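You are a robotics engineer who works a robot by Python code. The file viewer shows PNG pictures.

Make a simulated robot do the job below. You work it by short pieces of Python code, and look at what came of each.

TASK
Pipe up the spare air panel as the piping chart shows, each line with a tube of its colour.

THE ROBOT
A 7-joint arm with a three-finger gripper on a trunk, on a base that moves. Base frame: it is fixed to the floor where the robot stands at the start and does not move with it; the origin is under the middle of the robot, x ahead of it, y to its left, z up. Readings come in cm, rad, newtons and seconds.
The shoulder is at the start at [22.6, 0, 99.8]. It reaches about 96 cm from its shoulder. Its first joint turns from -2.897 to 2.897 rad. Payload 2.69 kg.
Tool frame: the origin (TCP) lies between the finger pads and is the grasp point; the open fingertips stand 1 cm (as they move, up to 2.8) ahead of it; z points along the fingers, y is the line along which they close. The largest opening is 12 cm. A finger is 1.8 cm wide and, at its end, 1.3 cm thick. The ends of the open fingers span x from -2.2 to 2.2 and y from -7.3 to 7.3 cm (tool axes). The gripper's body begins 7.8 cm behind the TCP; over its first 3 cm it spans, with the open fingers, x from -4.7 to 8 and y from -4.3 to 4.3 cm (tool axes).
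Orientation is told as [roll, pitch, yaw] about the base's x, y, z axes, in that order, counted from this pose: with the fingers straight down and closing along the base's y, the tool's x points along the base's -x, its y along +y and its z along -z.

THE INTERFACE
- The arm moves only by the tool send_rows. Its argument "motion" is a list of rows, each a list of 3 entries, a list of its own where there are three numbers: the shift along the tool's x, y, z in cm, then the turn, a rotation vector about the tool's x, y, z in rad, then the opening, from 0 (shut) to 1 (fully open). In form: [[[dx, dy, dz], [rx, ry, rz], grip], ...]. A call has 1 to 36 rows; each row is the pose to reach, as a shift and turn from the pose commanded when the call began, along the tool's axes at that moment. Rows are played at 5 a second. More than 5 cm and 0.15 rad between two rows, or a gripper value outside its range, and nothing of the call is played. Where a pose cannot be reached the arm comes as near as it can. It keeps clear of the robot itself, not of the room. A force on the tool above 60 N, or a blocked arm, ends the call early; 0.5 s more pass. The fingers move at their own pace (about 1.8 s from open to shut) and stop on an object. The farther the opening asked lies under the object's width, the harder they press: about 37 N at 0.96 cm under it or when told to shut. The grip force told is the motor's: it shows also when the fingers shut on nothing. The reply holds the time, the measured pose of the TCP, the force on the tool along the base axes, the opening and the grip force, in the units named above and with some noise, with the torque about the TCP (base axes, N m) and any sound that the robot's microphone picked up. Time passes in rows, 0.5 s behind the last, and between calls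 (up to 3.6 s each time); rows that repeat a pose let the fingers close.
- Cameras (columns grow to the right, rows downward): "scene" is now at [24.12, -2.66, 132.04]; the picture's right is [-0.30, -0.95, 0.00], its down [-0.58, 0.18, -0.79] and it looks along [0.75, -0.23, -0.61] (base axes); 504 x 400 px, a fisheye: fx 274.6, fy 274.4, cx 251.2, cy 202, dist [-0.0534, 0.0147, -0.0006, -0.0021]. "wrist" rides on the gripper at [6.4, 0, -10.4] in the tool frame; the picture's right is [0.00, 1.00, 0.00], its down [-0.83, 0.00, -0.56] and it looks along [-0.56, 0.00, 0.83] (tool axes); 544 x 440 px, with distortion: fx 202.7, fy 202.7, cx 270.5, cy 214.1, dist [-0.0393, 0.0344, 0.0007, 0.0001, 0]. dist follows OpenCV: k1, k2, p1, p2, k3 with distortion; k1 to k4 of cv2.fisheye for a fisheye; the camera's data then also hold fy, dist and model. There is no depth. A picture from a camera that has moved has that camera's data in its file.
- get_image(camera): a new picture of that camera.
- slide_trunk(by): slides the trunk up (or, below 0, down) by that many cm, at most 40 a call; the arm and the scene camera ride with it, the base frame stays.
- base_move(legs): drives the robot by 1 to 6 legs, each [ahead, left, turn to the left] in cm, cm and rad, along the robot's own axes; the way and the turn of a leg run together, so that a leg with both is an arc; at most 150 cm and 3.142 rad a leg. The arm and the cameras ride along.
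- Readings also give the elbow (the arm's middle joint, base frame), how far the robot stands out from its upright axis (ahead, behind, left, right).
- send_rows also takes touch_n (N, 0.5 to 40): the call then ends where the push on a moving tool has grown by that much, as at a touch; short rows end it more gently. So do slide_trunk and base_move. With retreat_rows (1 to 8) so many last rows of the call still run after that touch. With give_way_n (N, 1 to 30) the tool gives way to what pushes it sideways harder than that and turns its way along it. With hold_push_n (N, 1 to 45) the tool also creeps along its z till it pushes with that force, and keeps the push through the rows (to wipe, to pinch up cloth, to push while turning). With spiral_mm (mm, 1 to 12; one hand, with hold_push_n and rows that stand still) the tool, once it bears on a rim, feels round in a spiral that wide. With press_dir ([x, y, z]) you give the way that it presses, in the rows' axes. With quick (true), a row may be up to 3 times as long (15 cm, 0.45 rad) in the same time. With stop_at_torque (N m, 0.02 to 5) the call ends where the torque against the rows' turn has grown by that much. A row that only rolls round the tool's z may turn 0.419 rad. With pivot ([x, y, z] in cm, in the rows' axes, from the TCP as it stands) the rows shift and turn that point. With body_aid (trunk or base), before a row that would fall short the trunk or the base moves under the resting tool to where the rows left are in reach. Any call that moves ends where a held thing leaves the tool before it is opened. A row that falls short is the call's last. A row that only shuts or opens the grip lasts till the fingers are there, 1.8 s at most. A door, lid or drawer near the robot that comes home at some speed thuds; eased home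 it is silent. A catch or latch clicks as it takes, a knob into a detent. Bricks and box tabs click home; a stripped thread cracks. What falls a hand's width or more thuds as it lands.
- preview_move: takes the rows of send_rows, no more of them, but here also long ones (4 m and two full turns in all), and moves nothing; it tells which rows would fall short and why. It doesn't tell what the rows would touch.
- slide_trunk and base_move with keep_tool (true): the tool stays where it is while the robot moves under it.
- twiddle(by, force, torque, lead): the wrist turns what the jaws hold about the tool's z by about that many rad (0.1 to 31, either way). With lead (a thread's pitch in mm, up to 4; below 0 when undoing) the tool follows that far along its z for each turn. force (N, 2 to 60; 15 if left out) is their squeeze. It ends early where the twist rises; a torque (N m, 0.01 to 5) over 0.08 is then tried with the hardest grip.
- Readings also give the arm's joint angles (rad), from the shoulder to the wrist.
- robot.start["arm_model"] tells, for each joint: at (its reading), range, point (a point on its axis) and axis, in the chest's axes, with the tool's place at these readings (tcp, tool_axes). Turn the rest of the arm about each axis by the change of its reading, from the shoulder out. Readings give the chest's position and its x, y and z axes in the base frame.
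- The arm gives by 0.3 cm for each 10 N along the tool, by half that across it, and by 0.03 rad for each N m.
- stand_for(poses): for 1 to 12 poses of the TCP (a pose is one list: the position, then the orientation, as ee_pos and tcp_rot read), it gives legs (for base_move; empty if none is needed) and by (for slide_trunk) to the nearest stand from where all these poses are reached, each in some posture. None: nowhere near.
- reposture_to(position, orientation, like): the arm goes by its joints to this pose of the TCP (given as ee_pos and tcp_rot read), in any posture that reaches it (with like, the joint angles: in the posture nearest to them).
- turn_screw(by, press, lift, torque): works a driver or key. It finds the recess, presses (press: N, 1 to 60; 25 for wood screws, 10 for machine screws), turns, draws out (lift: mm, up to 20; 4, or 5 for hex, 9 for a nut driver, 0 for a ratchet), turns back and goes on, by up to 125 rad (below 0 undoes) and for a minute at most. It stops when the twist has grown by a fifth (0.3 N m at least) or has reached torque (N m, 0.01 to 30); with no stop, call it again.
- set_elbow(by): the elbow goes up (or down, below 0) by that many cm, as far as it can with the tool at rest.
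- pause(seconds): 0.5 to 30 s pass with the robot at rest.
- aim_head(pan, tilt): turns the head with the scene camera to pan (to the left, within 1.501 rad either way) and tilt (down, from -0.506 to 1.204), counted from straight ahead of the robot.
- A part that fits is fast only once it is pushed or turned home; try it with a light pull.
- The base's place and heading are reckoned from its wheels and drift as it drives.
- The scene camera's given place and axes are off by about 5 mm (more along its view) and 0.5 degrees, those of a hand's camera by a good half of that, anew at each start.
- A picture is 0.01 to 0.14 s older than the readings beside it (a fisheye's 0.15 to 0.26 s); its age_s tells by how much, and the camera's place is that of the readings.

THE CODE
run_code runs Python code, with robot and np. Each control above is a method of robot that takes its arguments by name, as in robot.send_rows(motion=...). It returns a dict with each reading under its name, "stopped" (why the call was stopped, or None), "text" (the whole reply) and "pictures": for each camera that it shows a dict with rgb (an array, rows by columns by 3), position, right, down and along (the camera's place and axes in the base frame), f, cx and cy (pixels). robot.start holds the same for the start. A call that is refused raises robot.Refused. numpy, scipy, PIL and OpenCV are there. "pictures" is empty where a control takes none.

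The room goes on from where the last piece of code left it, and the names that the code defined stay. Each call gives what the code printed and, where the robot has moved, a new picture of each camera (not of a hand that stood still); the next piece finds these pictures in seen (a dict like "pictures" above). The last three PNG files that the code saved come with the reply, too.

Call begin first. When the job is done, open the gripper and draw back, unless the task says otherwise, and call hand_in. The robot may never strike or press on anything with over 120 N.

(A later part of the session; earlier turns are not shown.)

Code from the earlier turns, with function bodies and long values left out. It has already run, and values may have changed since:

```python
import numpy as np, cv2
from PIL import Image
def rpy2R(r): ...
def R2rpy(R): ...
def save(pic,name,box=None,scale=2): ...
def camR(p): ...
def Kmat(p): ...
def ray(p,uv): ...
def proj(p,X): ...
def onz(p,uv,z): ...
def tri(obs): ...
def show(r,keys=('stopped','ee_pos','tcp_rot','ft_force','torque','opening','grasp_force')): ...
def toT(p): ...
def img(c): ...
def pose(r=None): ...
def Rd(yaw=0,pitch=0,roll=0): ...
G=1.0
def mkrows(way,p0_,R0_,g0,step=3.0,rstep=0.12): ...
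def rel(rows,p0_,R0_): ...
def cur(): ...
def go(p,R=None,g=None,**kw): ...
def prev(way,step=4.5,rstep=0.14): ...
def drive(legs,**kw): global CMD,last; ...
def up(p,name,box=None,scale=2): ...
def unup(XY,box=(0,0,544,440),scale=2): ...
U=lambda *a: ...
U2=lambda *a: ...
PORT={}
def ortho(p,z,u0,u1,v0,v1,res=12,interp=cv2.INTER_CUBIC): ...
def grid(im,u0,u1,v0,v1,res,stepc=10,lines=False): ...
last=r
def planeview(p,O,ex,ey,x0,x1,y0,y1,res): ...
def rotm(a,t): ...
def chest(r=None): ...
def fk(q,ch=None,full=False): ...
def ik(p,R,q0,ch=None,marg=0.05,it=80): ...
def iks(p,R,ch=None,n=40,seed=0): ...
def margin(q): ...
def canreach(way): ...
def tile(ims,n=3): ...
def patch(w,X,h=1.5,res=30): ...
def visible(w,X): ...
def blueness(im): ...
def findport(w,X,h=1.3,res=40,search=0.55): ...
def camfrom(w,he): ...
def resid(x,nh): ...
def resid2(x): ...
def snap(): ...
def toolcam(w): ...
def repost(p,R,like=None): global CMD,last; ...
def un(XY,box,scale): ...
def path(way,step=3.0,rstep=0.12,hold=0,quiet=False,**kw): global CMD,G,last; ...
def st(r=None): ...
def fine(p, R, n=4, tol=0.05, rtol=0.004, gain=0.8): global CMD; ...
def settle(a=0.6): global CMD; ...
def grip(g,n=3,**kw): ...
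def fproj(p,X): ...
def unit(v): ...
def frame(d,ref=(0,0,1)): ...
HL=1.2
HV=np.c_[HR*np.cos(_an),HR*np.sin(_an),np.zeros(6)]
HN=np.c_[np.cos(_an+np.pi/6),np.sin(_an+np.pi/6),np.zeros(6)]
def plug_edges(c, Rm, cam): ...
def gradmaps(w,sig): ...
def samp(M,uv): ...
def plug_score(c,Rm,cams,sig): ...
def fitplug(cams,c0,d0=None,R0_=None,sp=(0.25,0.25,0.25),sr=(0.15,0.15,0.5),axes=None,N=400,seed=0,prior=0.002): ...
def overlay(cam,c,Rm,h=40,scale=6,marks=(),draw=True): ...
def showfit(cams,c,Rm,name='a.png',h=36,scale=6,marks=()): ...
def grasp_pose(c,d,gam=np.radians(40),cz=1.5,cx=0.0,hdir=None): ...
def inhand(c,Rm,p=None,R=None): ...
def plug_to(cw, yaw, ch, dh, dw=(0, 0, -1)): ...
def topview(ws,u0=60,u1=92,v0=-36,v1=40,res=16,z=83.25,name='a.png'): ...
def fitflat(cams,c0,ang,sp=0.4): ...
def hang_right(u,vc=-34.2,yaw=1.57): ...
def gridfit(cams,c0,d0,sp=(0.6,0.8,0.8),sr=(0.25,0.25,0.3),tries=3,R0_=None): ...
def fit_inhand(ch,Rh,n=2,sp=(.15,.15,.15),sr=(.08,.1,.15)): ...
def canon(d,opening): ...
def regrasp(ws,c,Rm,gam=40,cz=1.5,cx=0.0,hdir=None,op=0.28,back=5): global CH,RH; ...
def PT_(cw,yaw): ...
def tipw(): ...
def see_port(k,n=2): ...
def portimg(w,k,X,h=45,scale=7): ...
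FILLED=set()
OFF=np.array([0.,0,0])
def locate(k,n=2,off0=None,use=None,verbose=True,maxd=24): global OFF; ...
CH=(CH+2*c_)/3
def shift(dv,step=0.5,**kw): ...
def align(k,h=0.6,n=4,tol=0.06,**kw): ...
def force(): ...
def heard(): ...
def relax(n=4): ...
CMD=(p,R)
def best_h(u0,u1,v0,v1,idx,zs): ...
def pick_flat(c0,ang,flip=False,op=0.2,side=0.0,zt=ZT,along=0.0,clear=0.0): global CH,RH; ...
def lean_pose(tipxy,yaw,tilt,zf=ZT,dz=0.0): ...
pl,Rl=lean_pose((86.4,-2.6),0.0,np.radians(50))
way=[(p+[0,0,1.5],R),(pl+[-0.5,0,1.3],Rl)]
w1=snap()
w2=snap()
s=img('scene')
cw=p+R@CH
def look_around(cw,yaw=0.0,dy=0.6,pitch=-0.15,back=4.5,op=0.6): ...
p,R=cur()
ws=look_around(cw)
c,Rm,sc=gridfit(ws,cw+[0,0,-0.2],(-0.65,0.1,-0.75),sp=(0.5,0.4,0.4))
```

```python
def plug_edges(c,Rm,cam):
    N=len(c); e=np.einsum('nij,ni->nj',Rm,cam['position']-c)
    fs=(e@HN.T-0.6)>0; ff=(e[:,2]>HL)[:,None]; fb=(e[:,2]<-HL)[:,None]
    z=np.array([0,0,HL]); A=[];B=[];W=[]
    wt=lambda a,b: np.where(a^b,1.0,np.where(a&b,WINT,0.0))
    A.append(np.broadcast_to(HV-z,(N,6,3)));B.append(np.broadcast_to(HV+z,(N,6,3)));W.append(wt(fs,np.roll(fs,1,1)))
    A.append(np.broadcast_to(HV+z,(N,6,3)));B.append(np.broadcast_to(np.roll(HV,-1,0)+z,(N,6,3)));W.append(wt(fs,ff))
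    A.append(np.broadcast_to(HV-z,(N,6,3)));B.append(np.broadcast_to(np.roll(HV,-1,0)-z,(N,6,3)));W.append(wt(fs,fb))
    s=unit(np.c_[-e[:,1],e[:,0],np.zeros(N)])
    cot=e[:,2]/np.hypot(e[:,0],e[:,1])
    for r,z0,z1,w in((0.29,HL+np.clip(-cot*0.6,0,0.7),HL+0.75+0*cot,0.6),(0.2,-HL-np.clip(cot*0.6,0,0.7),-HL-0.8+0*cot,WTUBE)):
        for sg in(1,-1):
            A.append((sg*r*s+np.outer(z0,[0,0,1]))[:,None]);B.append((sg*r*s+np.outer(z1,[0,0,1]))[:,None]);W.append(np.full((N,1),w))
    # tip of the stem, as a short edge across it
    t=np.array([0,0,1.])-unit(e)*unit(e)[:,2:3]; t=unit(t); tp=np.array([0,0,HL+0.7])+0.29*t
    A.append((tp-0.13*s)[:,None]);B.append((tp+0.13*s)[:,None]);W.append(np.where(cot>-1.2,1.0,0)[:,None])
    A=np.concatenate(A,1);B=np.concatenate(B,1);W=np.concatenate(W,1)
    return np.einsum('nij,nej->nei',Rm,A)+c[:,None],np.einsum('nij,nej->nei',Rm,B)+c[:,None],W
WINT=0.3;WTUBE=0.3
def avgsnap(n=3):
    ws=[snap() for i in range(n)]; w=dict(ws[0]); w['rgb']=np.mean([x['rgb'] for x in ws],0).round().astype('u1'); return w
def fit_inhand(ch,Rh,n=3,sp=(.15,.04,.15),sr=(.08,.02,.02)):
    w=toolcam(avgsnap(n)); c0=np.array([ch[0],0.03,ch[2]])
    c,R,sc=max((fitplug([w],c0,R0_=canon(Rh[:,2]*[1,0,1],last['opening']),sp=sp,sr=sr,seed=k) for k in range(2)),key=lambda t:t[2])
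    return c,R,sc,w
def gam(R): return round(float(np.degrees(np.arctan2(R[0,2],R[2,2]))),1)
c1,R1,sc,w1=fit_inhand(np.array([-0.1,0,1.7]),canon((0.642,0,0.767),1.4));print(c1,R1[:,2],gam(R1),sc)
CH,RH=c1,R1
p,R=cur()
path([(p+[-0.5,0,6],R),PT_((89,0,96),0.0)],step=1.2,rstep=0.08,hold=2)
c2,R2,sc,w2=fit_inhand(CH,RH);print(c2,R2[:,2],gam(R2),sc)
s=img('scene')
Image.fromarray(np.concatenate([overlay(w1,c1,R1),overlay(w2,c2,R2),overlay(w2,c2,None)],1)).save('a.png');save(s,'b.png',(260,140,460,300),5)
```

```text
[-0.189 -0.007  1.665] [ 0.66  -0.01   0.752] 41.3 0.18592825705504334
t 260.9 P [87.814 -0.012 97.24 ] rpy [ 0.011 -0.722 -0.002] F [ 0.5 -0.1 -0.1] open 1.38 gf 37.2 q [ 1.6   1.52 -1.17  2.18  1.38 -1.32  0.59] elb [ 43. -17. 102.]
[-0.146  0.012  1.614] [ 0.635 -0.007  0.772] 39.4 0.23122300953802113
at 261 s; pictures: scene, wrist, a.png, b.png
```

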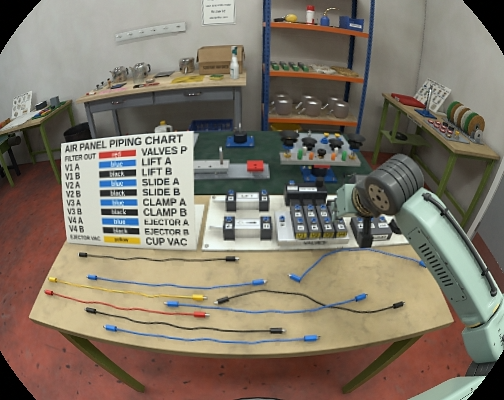

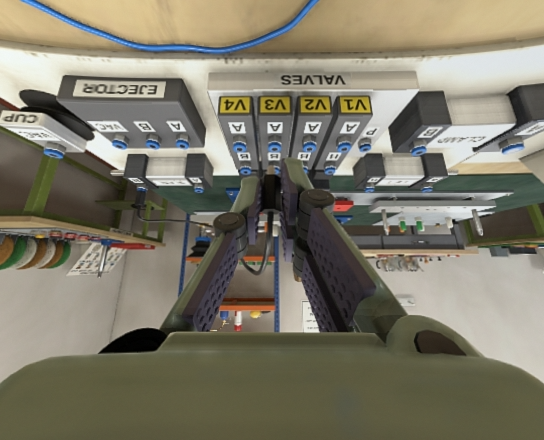

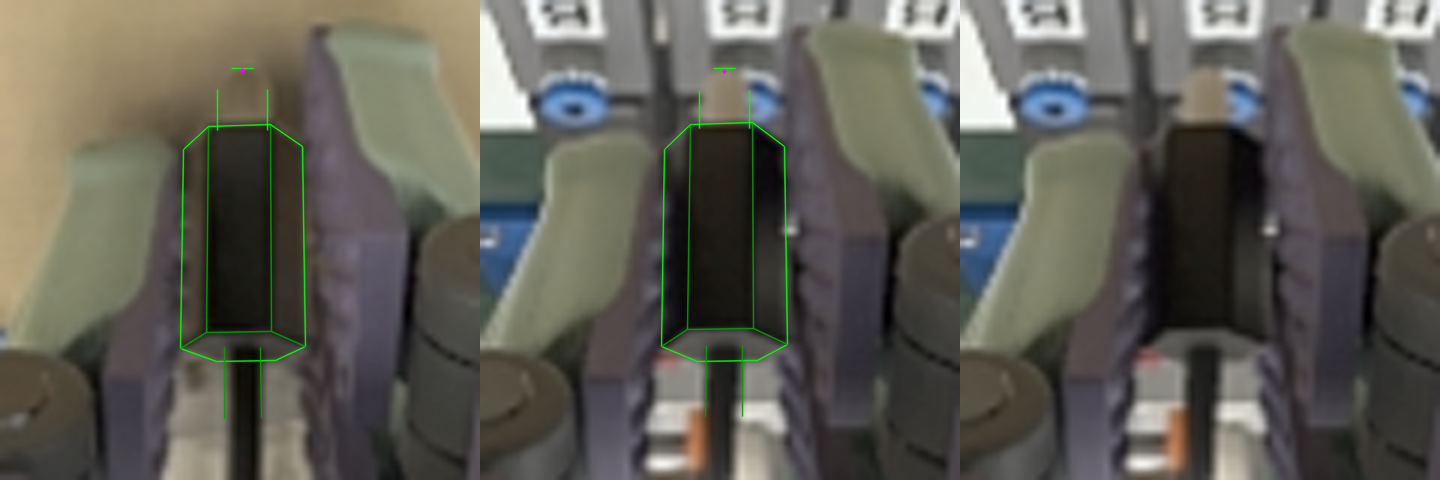

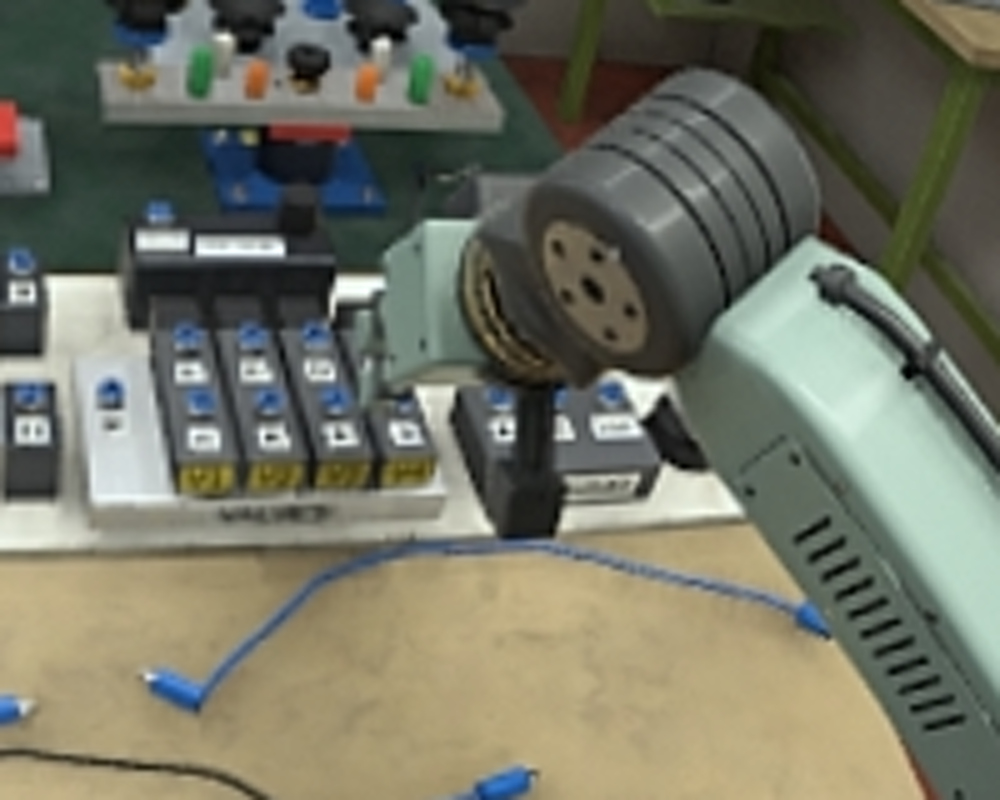

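```python
CH=(c1+2*c2)/3; RH=canon(R1[:,2]+2*R2[:,2],1.4)
def hover(k,yaw,h=3.5,step=1.5):
    go(*PT_(PORT[k]+OFF+[0,0,2.2+h],yaw),step=step,rstep=0.08,hold=2);settle()
def lineup(k,yaw,**kw):
    global CH,RH
    X,w=locate(k,**kw)
    c,R,sc,_=fit_inhand(CH,RH,sp=(.1,.04,.1),sr=(.05,.02,.02)); print('in hand',c,gam(R),round(sc,3),'was',CH,gam(RH))
    CH=(CH+c)/2; RH=canon(RH[:,2]+R[:,2],last['opening'])
    i1=portimg(w,k,X)
    t,d=tipw(); shift(X+[0,0,1.6]-t,step=0.7,hold=2,quiet=True)
    X,w=locate(k,**kw); t,d=tipw(); print('  tip error',X+[0,0,1.6]-t); shift(X+[0,0,0.8]-t,step=0.4,hold=2,quiet=True)
    X,w=locate(k,**kw); t,d=tipw(); print('  tip error',X+[0,0,0.8]-t,'axis',d)
    Image.fromarray(np.concatenate([i1,portimg(w,k,X)],0)).save('a.png')
    return X
OFF=np.array([-0.2,0,-0.4])
hover('V2B',0.0)
X=lineup('V2B',0.0)
s=img('scene');save(s,'b.png',(260,140,460,300),5)
```

```text
t 263.0 P [98.63  4.1  95.59] rpy [ 0.011 -0.697 -0.003] F [ 0.4  0.1 -0.4] open 1.38 gf 36.7 q [ 1.28  1.55 -1.25  1.92  1.26 -1.31  0.64] elb [ 54. -14. 102.]
off [-0.417 -0.026 -0.172] rot [-0.003  0.003  0.002] sd [0.007 0.006 0.013] {'P': [0.1, -0.2], 'V1A': [-0.1, 0.0], 'V1B': [0.2, -0.0], 'V2A': [-0.2, -0.2], 'V2B': [0.1, 0.1], 'V3A': [-0.0, 0.1], 'V3B': [0.2, 0.2], 'V4A': [-0.0, -0.0], 'V4B': [0.1, 0.1], 'EJA': [0.0, -0.1], 'CLB': [-0.1, 0.1]}
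in hand [-0.135  0.03   1.573] 39.3 0.241 was [-0.16   0.006  1.631] 40.0
off [-0.375  0.02  -0.129] rot [-0.002  0.003  0.004] sd [0.007 0.007 0.013] {'P': [0.1, -0.2], 'V1A': [-0.2, -0.0], 'V1B': [0.2, 0.0], 'V2A': [-0.3, -0.2], 'V2B': [0.1, 0.1], 'V3A': [-0.0, 0.0], 'V3B': [0.2, 0.2], 'V4A': [0.0, 0.1], 'V4B': [0.2, 0.0], 'EJA': [-0.1, -0.3], 'CLB': [-0.1, 0.0]}
  tip error [ 0.054 -0.078 -0.045]
off [-0.424 -0.038 -0.198] rot [-0.002  0.004  0.003] sd [0.01  0.006 0.013] {'P': [0.1, -0.2], 'V1A': [-0.0, -0.1], 'V1B': [0.3, -0.0], 'V2A': [-0.2, -0.2], 'V2B': [0.1, 0.1], 'V3A': [-0.1, -0.1], 'V3B': [0.1, 0.1], 'V4A': [-0.1, 0.1], 'V4B': [0.1, -0.0], 'CLB': [-0.1, 0.2]}
  tip error [-0.082  0.038 -0.043] axis [ 0.005  0.007 -1.   ]
at 265 s; pictures: scene, wrist, a.png, b.png
```

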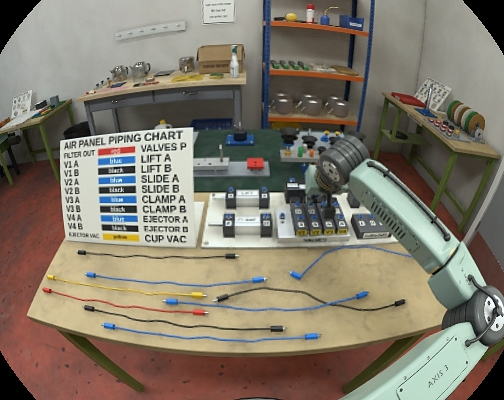

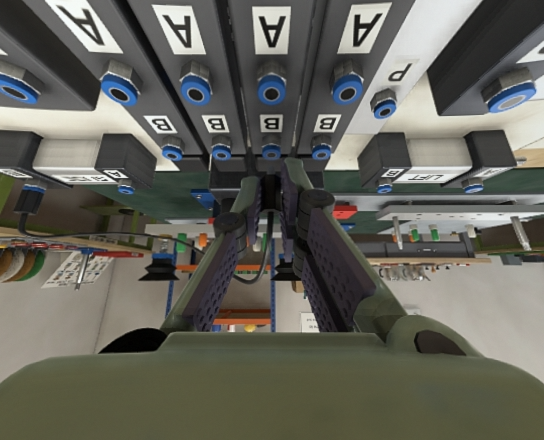

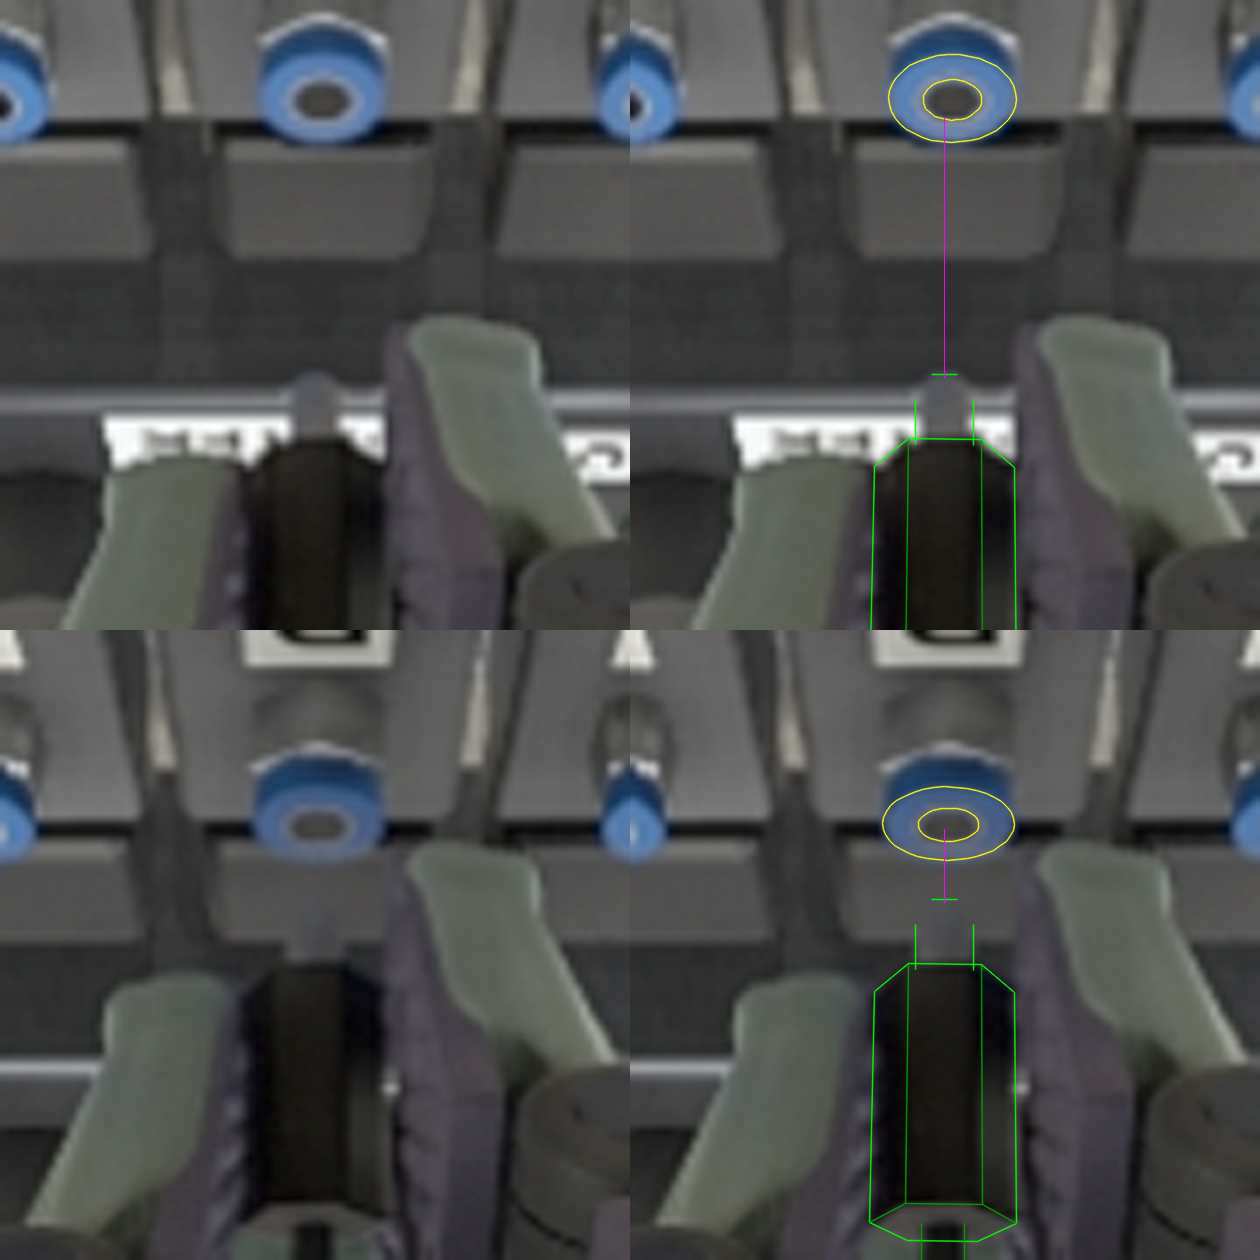

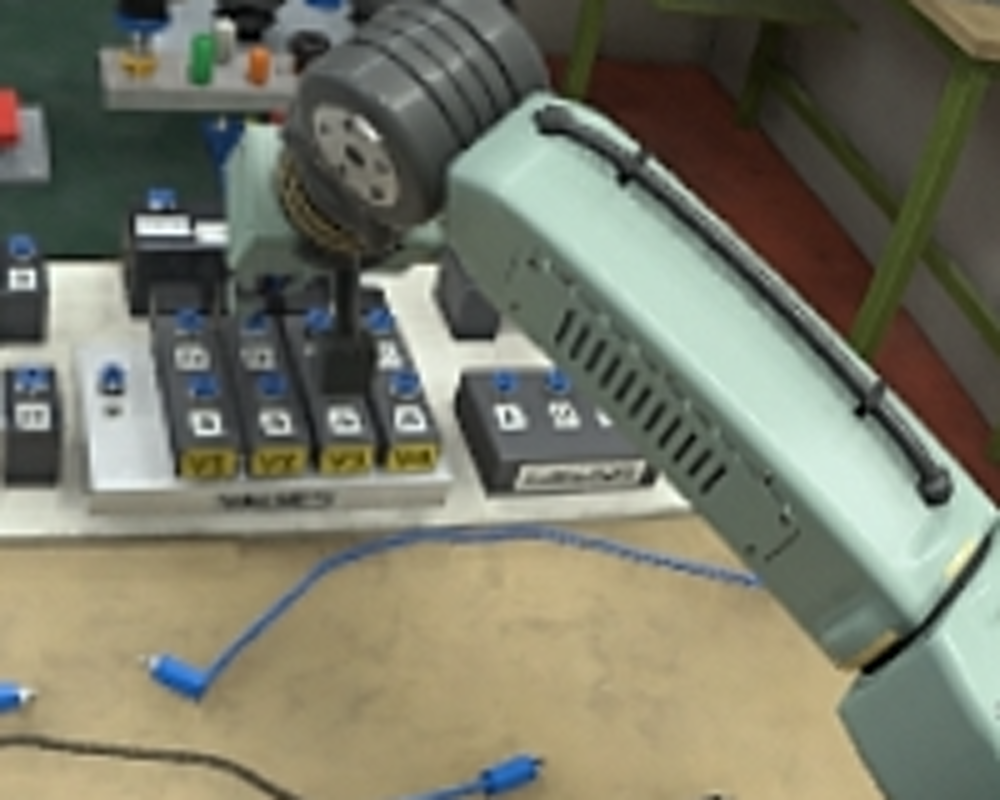

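```python
def push(X,fmax=15,nmax=26,pre=True):
    global CMD
    ims=[];snapped=False;F0=np.zeros(3);zprev=None;stall=0
    if pre:
        t,d=tipw(); shift((0,0,X[2]+0.15-t[2]),step=0.25,hold=3,quiet=True)
    for i in range(nmax):
        F=force(); t,d=tipw(); depth=X[2]-t[2]
        lat=np.clip(F[:2]*0.025,-0.12,0.12)*(np.abs(F[:2])>1.2)
        if depth<0.45: lat=np.clip(F[:2]*0.05,-0.12,0.12)*(np.abs(F[:2])>0.9)
        dz=-0.17 if np.hypot(*F[:2])<4 else -0.03
        shift((lat[0],lat[1],dz),step=0.3,hold=3,quiet=True); t,d=tipw(); F=force(); h=heard(); depth=X[2]-t[2]
        if any('snap' in x for x in h): snapped=True
        print(i,t-X,np.round(F,1),last['opening'],h)
        if last['stopped']: break
        if not snapped and depth<0.45 and F[2]>8.5: print('on the rim?');break
        if snapped and F[2]>fmax: break
        if F[2]>22: print('no snap');break
    return snapped
def path(way,step=3.0,rstep=0.12,hold=0,quiet=False,**kw):
    global last,CMD,G
    p,R=cur()
    rows=mkrows(way,p,R,G,step,rstep); rows+= [rows[-1]]*hold
    while rows:
        ch,rows=rows[:36],rows[36:]
        p,R=cur()
        r=robot.send_rows(motion=rel(ch,p,R),**kw); last=r; G=ch[-1][2]
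        short='out of reach' in r['text'] or 'short by' in r['text']
        if r['stopped'] or short or any(k in kw for k in('hold_push_n','give_way_n','spiral_mm')): CMD=None
        else: CMD=(ch[-1][0],ch[-1][1])
        if r['stopped'] or short: break
        if quiet and 'heard' in r['text'] and 'snap' not in r['text']: print('!!',heard())
    if not quiet or r['stopped'] or short: st()
    return r
def handpic(h=30,scale=6): return overlay(toolcam(snap()),CH+RH[:,2],None,h,scale)
ok=push(X); print('snapped',ok)
Image.fromarray(handpic(36,8)).save('a.png')
```

```text
0 [0.045 0.055 0.023] [ 0.6  0.3 -0.3] 1.38 []
1 [-0.061  0.078 -0.137] [ 0.1  0.3 -0.3] 1.38 []
2 [ 0.095  0.129 -0.191] [ 0.6 -0.1  1.4] 1.38 []
3 [ 0.089  0.125 -0.21 ] [ 1.3 -0.2  4.4] 1.38 []
4 [ 0.054  0.029 -0.236] [ 2.  -0.1  7.5] 1.38 []
5 [ 0.212  0.09  -0.556] [ 2.9 -0.4  5.4] 1.38 []
6 [ 0.212  0.086 -0.596] [ 1.6 -1.2  6.9] 1.38 []
7 [ 0.31  -0.022 -0.646] [-0.2 -0.1  9. ] 1.38 []
8 [ 0.29   0.079 -0.658] [ 1.8  0.2 10.6] 1.38 []
9 [ 0.39   0.074 -0.946] [0.7 0.3 9.7] 1.38 []
10 [ 0.276 -0.042 -1.064] [2.  0.4 9.5] 1.38 ['heard: snap']
11 [ 0.286 -0.038 -1.074] [-0.1  0.2 13.2] 1.38 []
12 [ 0.286 -0.042 -1.075] [-2.6  0.1 16.5] 1.38 []
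snapped True
at 278 s; pictures: scene, wrist, a.png
```

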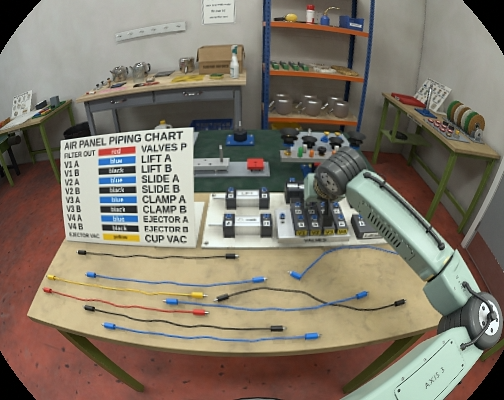

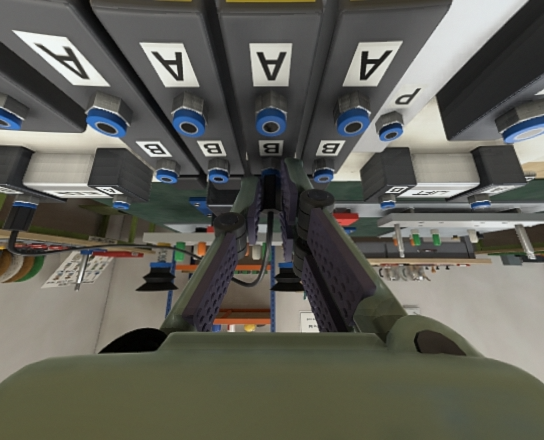

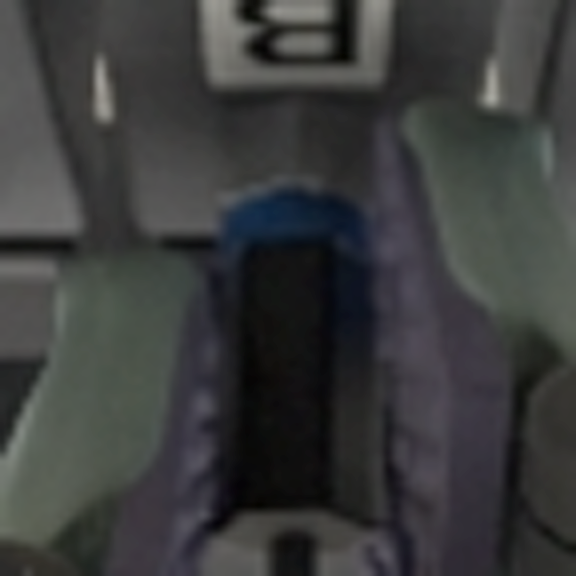

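```python
def pulltest(X,f=3.5):
    t0,_=tipw()
    for i in range(10):
        F=force(); dz=0.3 if F[2]>3 else 0.17
        shift((np.clip(F[0]*0.015,-.05,.05),np.clip(F[1]*0.015,-.05,.05),dz),step=0.3,hold=3,quiet=True); t,d=tipw(); F=force()
        if F[2]<-f or t[2]-t0[2]>0.45: break
    print('pull',np.round(F,1),'moved',t-t0,heard()); return F[2]<-f and t[2]-t0[2]<0.3
def release(k,X,op=0.18,back=5):
    global CMD
    i1=handpic(36,7)
    relax(); grip(op,quiet=True)
    p,R=pose(); CMD=(p,R)
    go(p-R[:,2]*back,R,step=0.8,touch_n=4)
    w=snap();i2=overlay(w,X+[0,0,1],None,36,7)
    Image.fromarray(np.concatenate([i1,i2],1)).save('a.png'); FILLED.add(k)
print(pulltest(X))
release('V2B',X)
p,R=pose()
path([(p+[-8,0,4],R),((76,-10,100),Rd(0.3,-0.3))],step=2,hold=2)
s=img('scene');save(s,'b.png',(260,140,460,300),6)
```

```text
pull [-3.8  0.1 -7. ] moved [-0.143  0.123 -0.023] []
True
relaxed [-0.4  0.  -0.6]
t 290.8 P [95.309  4.116 95.11 ] rpy [ 0.009 -0.7   -0.004] F [-0.7  0.7 -0.3] open 2.17 gf 0.0 q [ 1.36  1.57 -1.26  2.02  1.29 -1.29  0.68] elb [ 51. -15. 103.]
t 294.4 P [ 76.018  -9.893 100.24 ] rpy [ 0.002 -0.3    0.298] F [-0.2 -0.1  0.3] open 2.17 gf 0.0 q [ 1.73  1.62 -1.04  1.9   1.82 -1.75 -0.04] elb [ 38. -16. 105.]
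at 294 s; pictures: scene, wrist, a.png, b.png
```

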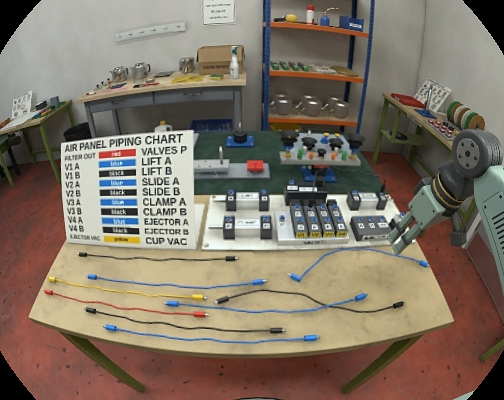

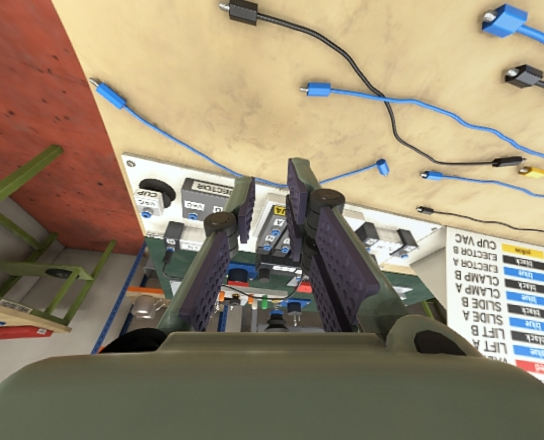

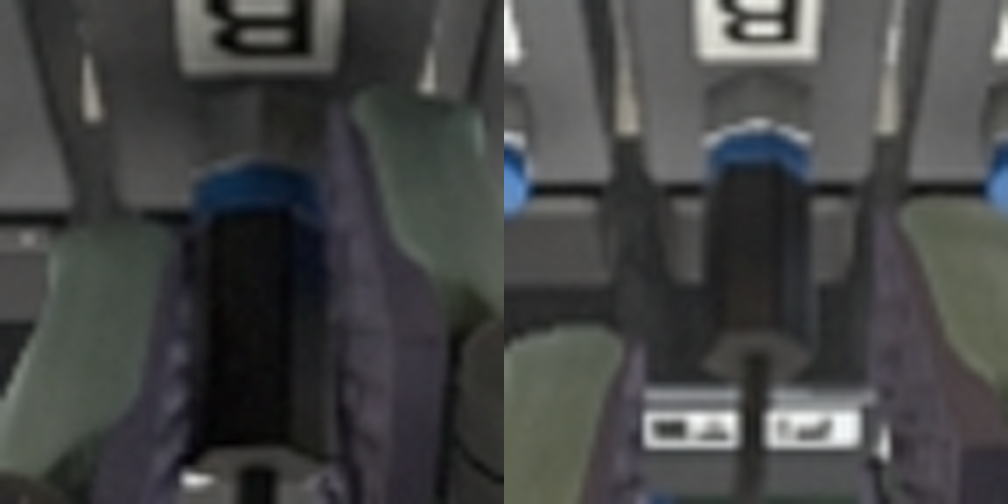

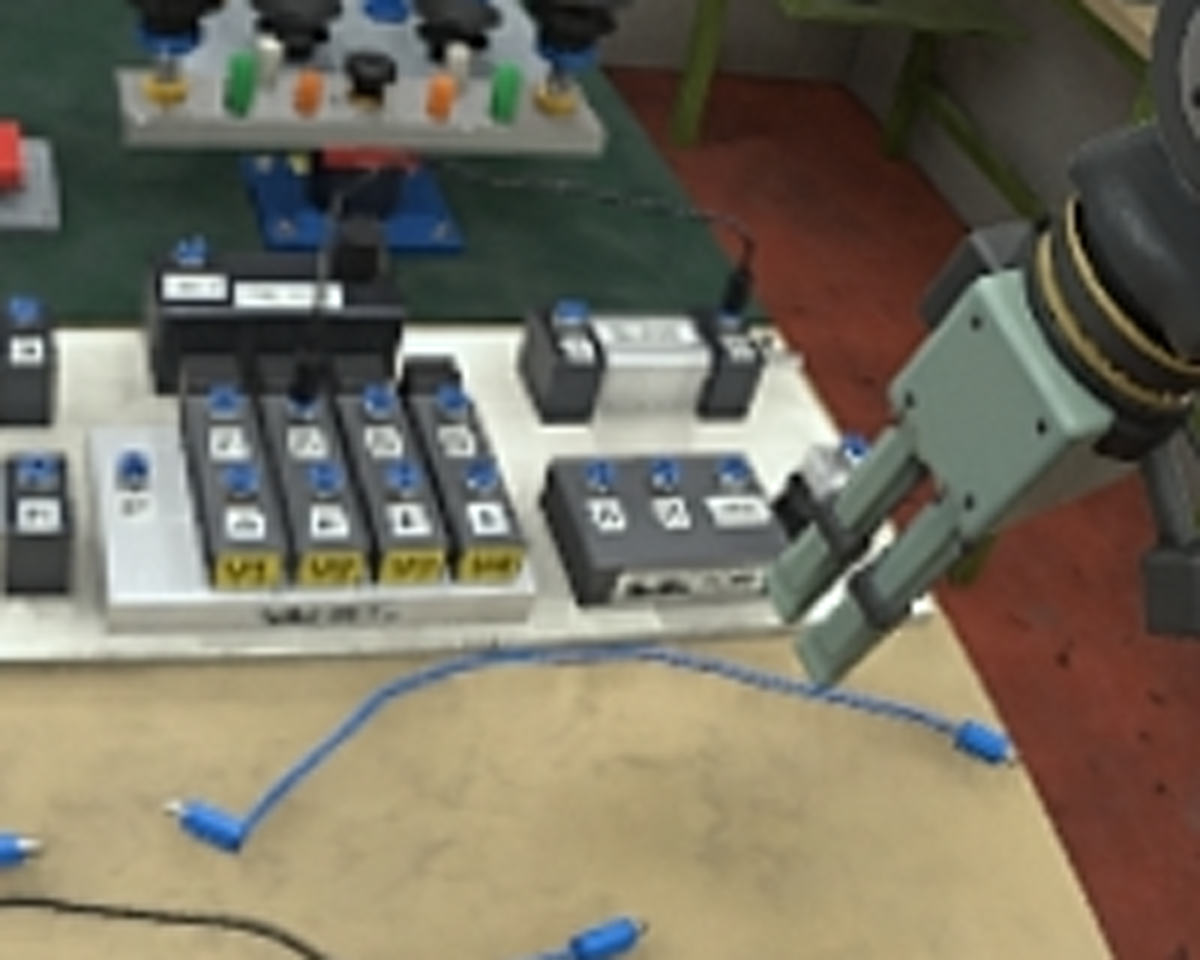

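```python
way=[((72,15,96),Rd(0.9)),((70.9,30.7,89),Rd(1.57))]
print(canreach(way)[1]); path(way,hold=2); grip(0.16,quiet=True)
w=snap(); c,Rm,sc=fitplug([w],(70.9,30.7,82.9),(0,-1,0),sp=(0.4,0.4,0.3),sr=(0.01,0.15,0.01)); print(c,Rm[:,2],sc)
showfit([w],c,Rm,h=60,scale=4)
```

```text
every row is in reach
t 298.1 P [70.933 30.739 89.08 ] rpy [0.003 0.004 1.571] F [ 0.1  0.4 -0.2] open 2.17 gf 0.0 q [ 0.87  1.82 -1.32  2.35  1.92 -1.58 -0.06] elb [ 66.  -5. 111.]
[70.575 30.978 82.935] [ 0.002 -1.     0.001] 0.2191235774356397
at 299 s; pictures: scene, wrist, a.png
```

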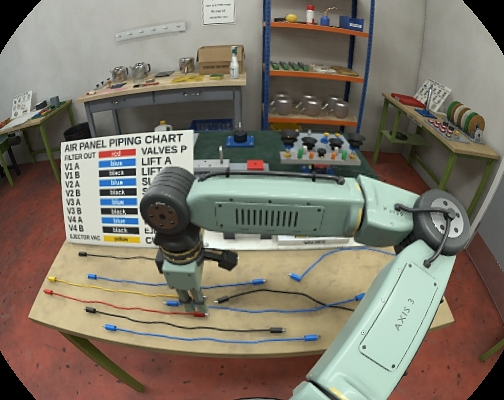

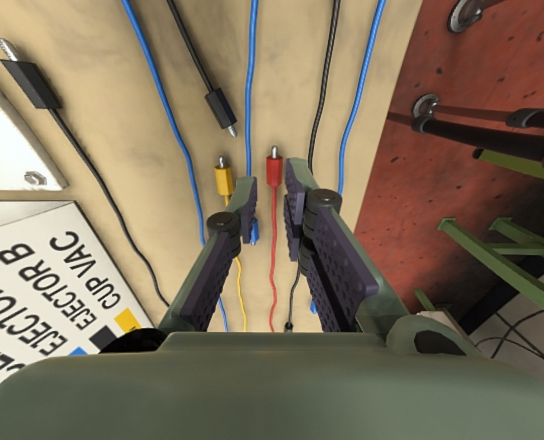

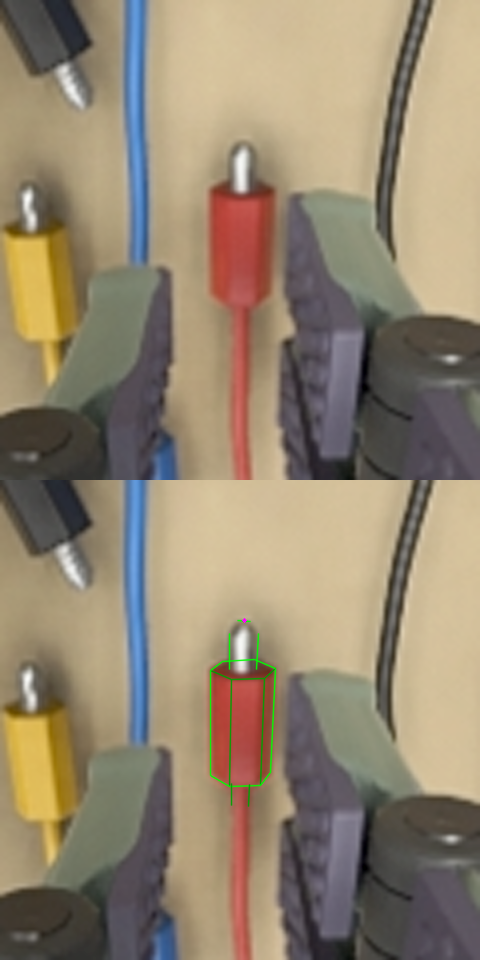

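```python
def pick_flat(c0,ang,flip=False,op=0.2,side=0.0,zt=82.45,along=0.0,touch=True):
    global CH,RH,ZL
    def P(c,d):
        h=np.array([d[0],d[1],0]);h=unit(h); yaw=np.arctan2(-h[1],-h[0])+(np.pi if flip else 0)
        R=Rd(yaw); return np.array([c[0],c[1],c[2]+1.6])+R[:,1]*side+h*along,R
    c=np.array([c0[0],c0[1],zt+0.6]); p,R=P(c,(np.cos(ang),np.sin(ang)))
    go(p+[0,0,3.2],R,op,hold=3,quiet=True);settle()
    w=snap(); c,Rm,sc=fitplug([w],c,(np.cos(ang),np.sin(ang),0),sp=(0.4,0.4,0.15),sr=(0.01,0.15,0.01)); print('plug',c,Rm[:,2],round(sc,3))
    p,R=P(c,Rm[:,2])
    go(p+[0,0,1.6],R,step=1,hold=1,quiet=True);settle()
    w2=snap(); c,Rm,sc=fitplug([w2],c,R0_=Rm,sp=(0.15,0.15,0.12),sr=(0.01,0.06,0.01)); print('plug',c,Rm[:,2],round(sc,3))
    p,R=P(c,Rm[:,2])
    r=go(p+[0,0,-0.45],R,step=0.15,touch_n=2.5,quiet=True)
    pp,_=pose(); print('down at',pp,'expected',p,'touched',bool(r['stopped'])); ZL=pp[2]-2.2
    if pp[2]>p[2]+0.42: print('stopped high'); Image.fromarray(np.concatenate([overlay(w2,c,Rm),overlay(snap(),c,Rm)],1)).save('a.png'); return None
    if r['stopped']: shift((0,0,0.06),quiet=True)
    grip(0)
    ch,Rh=inhand(c,Rm)
    CH,RH,sc,w3=fit_inhand(np.array([ch[0],0,1.65]),canon([np.sign(Rh[0,2]),0,0],1.4),n=1,sp=(0.2,0.04,0.08),sr=(0.02,0.02,0.02)); print('in hand',CH,RH[:,2],round(sc,3))
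    Image.fromarray(np.concatenate([overlay(w2,c,Rm),overlay(w3,CH,RH),overlay(w3,CH,None)],1)).save('a.png')
    return c,Rm,p,R
res=pick_flat(c[:2],-1.57,op=0.16,side=0.15,zt=82.35)
```

```text
plug [70.545 31.037 82.875] [ 0.039 -0.999 -0.   ] 0.213
plug [70.57  31.057 82.867] [ 0.02  -1.    -0.002] 0.2
t 303.4 P [70.536 31.033 84.74 ] rpy [ 0.003 -0.004  1.6  ] F [-0.1 -0.6  0. ] open 1.87 gf 0.1 q [ 0.86  1.77 -1.42  2.4   1.82 -1.52 -0.06] elb [ 66.  -5. 109.]
   > stopped in row 11: the force on the tool changed by as much as was asked; the commanded pose now lies on the row's line, as far along as the tool got
down at [70.536 31.033 84.74 ] expected [70.42  31.054 84.467] touched True
t 305.1 P [70.549 31.028 84.74 ] rpy [ 0.001 -0.005  1.594] F [0.1 0.  0. ] open 1.39 gf 37.1 q [ 0.86  1.77 -1.42  2.39  1.82 -1.52 -0.05] elb [ 66.  -5. 110.]
in hand [0.125 0.016 1.708] [ 1.    -0.005 -0.002] 0.198
at 305 s; pictures: scene, wrist, a.png
```

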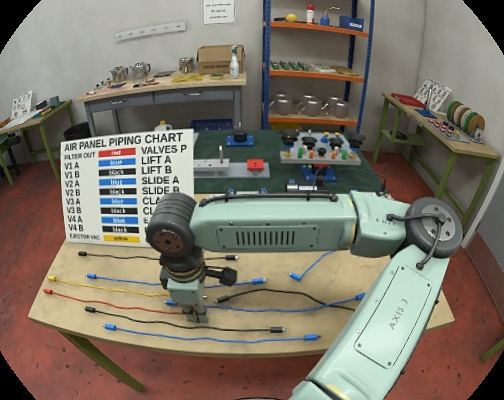

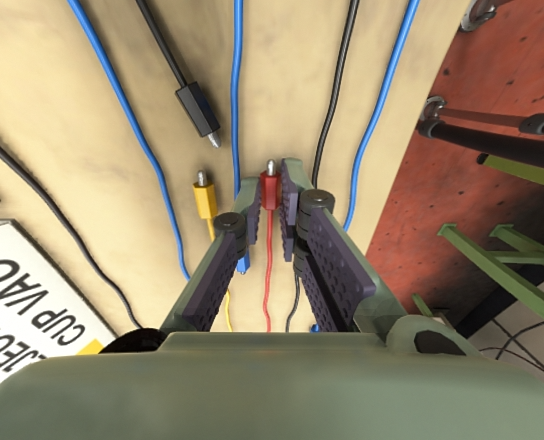

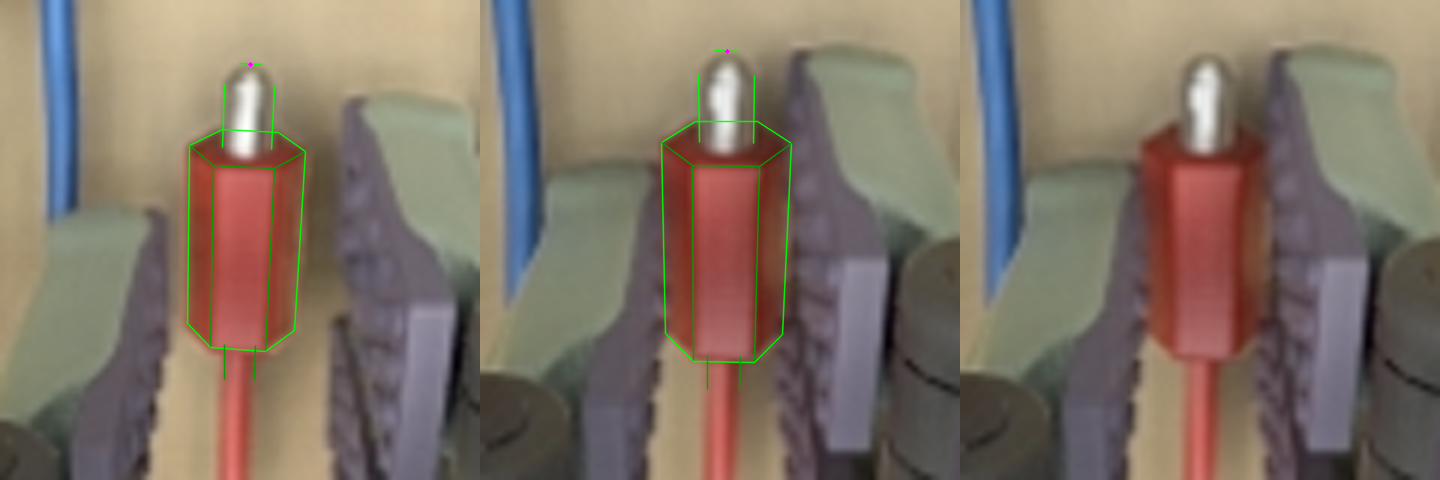

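```python
R=Rd(1.57)
way=[((70.3,30,87.5),R),((69.2,20,87.5),R),((68.3,0,87.5),R),((68,-25,87.5),R)]
print(canreach(way)[1]); path(way,step=2)
ws=hang_right(68)
c,Rm,sc=gridfit(ws,(68,-33.1,79.6),(0,-0.6,-0.8));print(c,Rm[:,2],Rm[:,0],sc)
showfit(ws,c,Rm,h=45,scale=5)
```

```text
every row is in reach
t 311.9 P [ 67.765 -24.984  87.85 ] rpy [-0.001  0.006  1.562] F [ 0.5  0.1 -0.7] open 1.39 gf 36.9 q [ 1.87  1.65 -1.39  1.69  1.67 -1.74 -1.72] elb [ 33. -16. 105.]
t 322.4 P [ 69.204 -34.624  86.07 ] rpy [-0.009 -0.004  2.074] F [ 0.3  0.3 -0.3] open 8.43 gf 0.0 q [ 1.73  1.6  -1.41  1.29  1.56 -1.73 -2.51] elb [ 38. -17. 104.]
[ 67.742 -33.199  79.878] [-0.001 -0.654 -0.757] [ 1.     0.004 -0.004] 0.20562450317031447
at 322 s; pictures: scene, wrist, a.png
```

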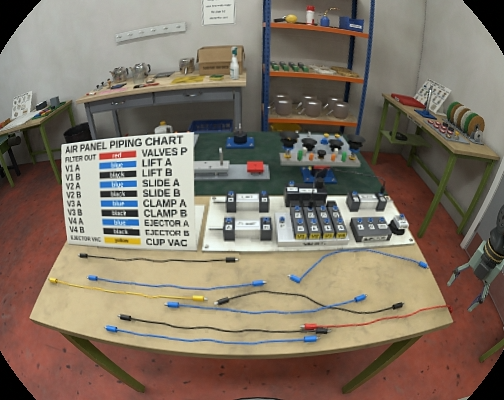

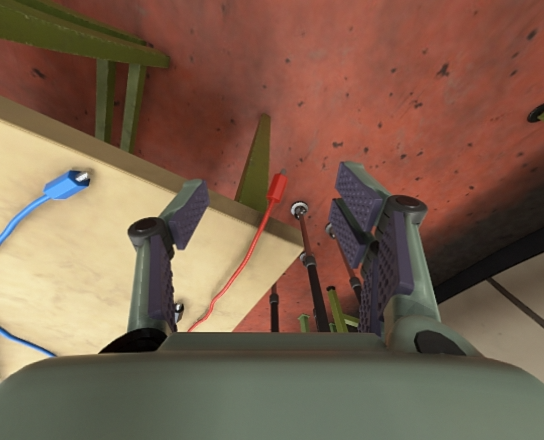

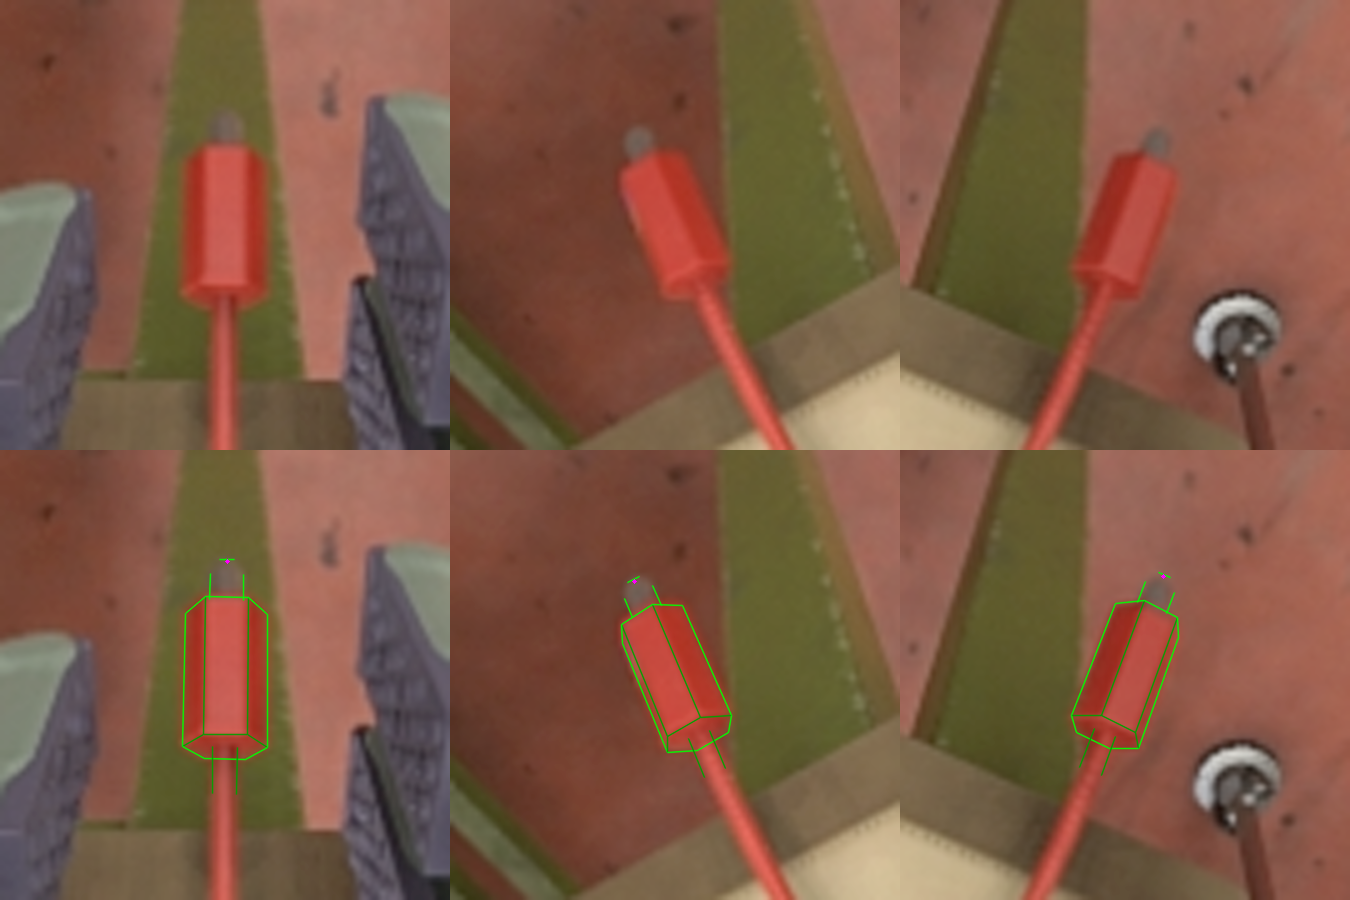

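```python
def regrasp(ws,c,Rm,gam_=40,cz=1.5,cx=0.0,hdir=None,op=0.28,back=5):
    global CH,RH
    g=np.radians(gam_)
    pg,Rg=grasp_pose(c,Rm[:,2],g,cz,cx,hdir)
    go(pg-Rg[:,2]*back,Rg,op,hold=2,quiet=True);settle()
    go(pg-Rg[:,2]*2.3,Rg,step=1.2,hold=1,quiet=True);settle()
    wd=snap()
    c1,Rm1,sc=fitplug([wd],c,R0_=Rm,axes=camR(wd),sp=(.2,.2,.06),sr=(.03,.03,.1));print('refit',c1,c1-c,Rm1[:,2],round(sc,3))
    pg,Rg=grasp_pose(c1,Rm1[:,2],g,cz,cx,hdir)
    r=go(pg,Rg,step=0.5,touch_n=4,hold=1)
    if r['stopped']: return False
    we=snap(); ch,Rh=inhand(c1,Rm1);print('before closing',ch,Rh[:,2])
    grip(0)
    CH,RH,sc,wf=fit_inhand(ch,Rh);print('in hand',CH,gam(RH),round(sc,3))
    Image.fromarray(np.concatenate([overlay(wd,c1,Rm1),overlay(we,c1,Rm1),overlay(wf,CH,RH),overlay(wf,CH,None)],1)).save('a.png')
    return 1.1<last['opening']<1.5 and abs(gam(RH)-gam_)<8 and abs(CH[2]-cz)<0.4 and abs(CH[0]-cx)<0.4
ok=regrasp(ws,c,Rm,cx=0.05);print(ok)
def lift_right(u,top=(72,2,122)):
    p,R=cur()
    way=[(p+[0,-0.5,7],R),((u+1,-27,96),Rd(1.2,-0.3)),PT_((u+4,-12,104),0.5),PT_((u+4,-2,115),0.2),PT_(top,0.2)]
    ok,t=canreach(way); print(t)
    if ok: path(way,step=1.6,rstep=0.07,hold=5)
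if ok:
    lift_right(68,(70,2,123))
    s=img('scene');save(s,'b.png',(200,60,504,350),3)
```

```text
refit [ 67.733 -33.185  79.874] [-0.01   0.014 -0.004] [ 0.001 -0.651 -0.759] 0.216
t 326.3 P [ 67.707 -33.023  81.38 ] rpy [0.003 0.01  1.573] F [0.6 0.4 0.3] open 3.38 gf 0.0 q [ 1.79  1.5  -1.42  1.42  1.47 -1.7  -1.95] elb [ 36. -16. 100.]
before closing [ 0.147 -0.03   1.507] [ 0.643 -0.002  0.766]
t 328.1 P [ 67.707 -33.023  81.38 ] rpy [0.003 0.01  1.573] F [-0.2 -0.1  0.1] open 1.41 gf 37.0 q [ 1.79  1.5  -1.42  1.43  1.47 -1.7  -1.95] elb [ 36. -16. 100.]
in hand [0.062 0.036 1.544] 39.9 0.222
True
every row is in reach
t 337.6 P [ 69.15    1.658 124.05 ] rpy [-0.008 -0.694  0.207] F [-0.2  0.3 -0. ] open 1.41 gf 37.1 q [ 1.94  1.92 -0.56  1.92  2.25 -1.59  0.23] elb [ 30. -12. 117.]
at 338 s; pictures: scene, wrist, a.png, b.png
```

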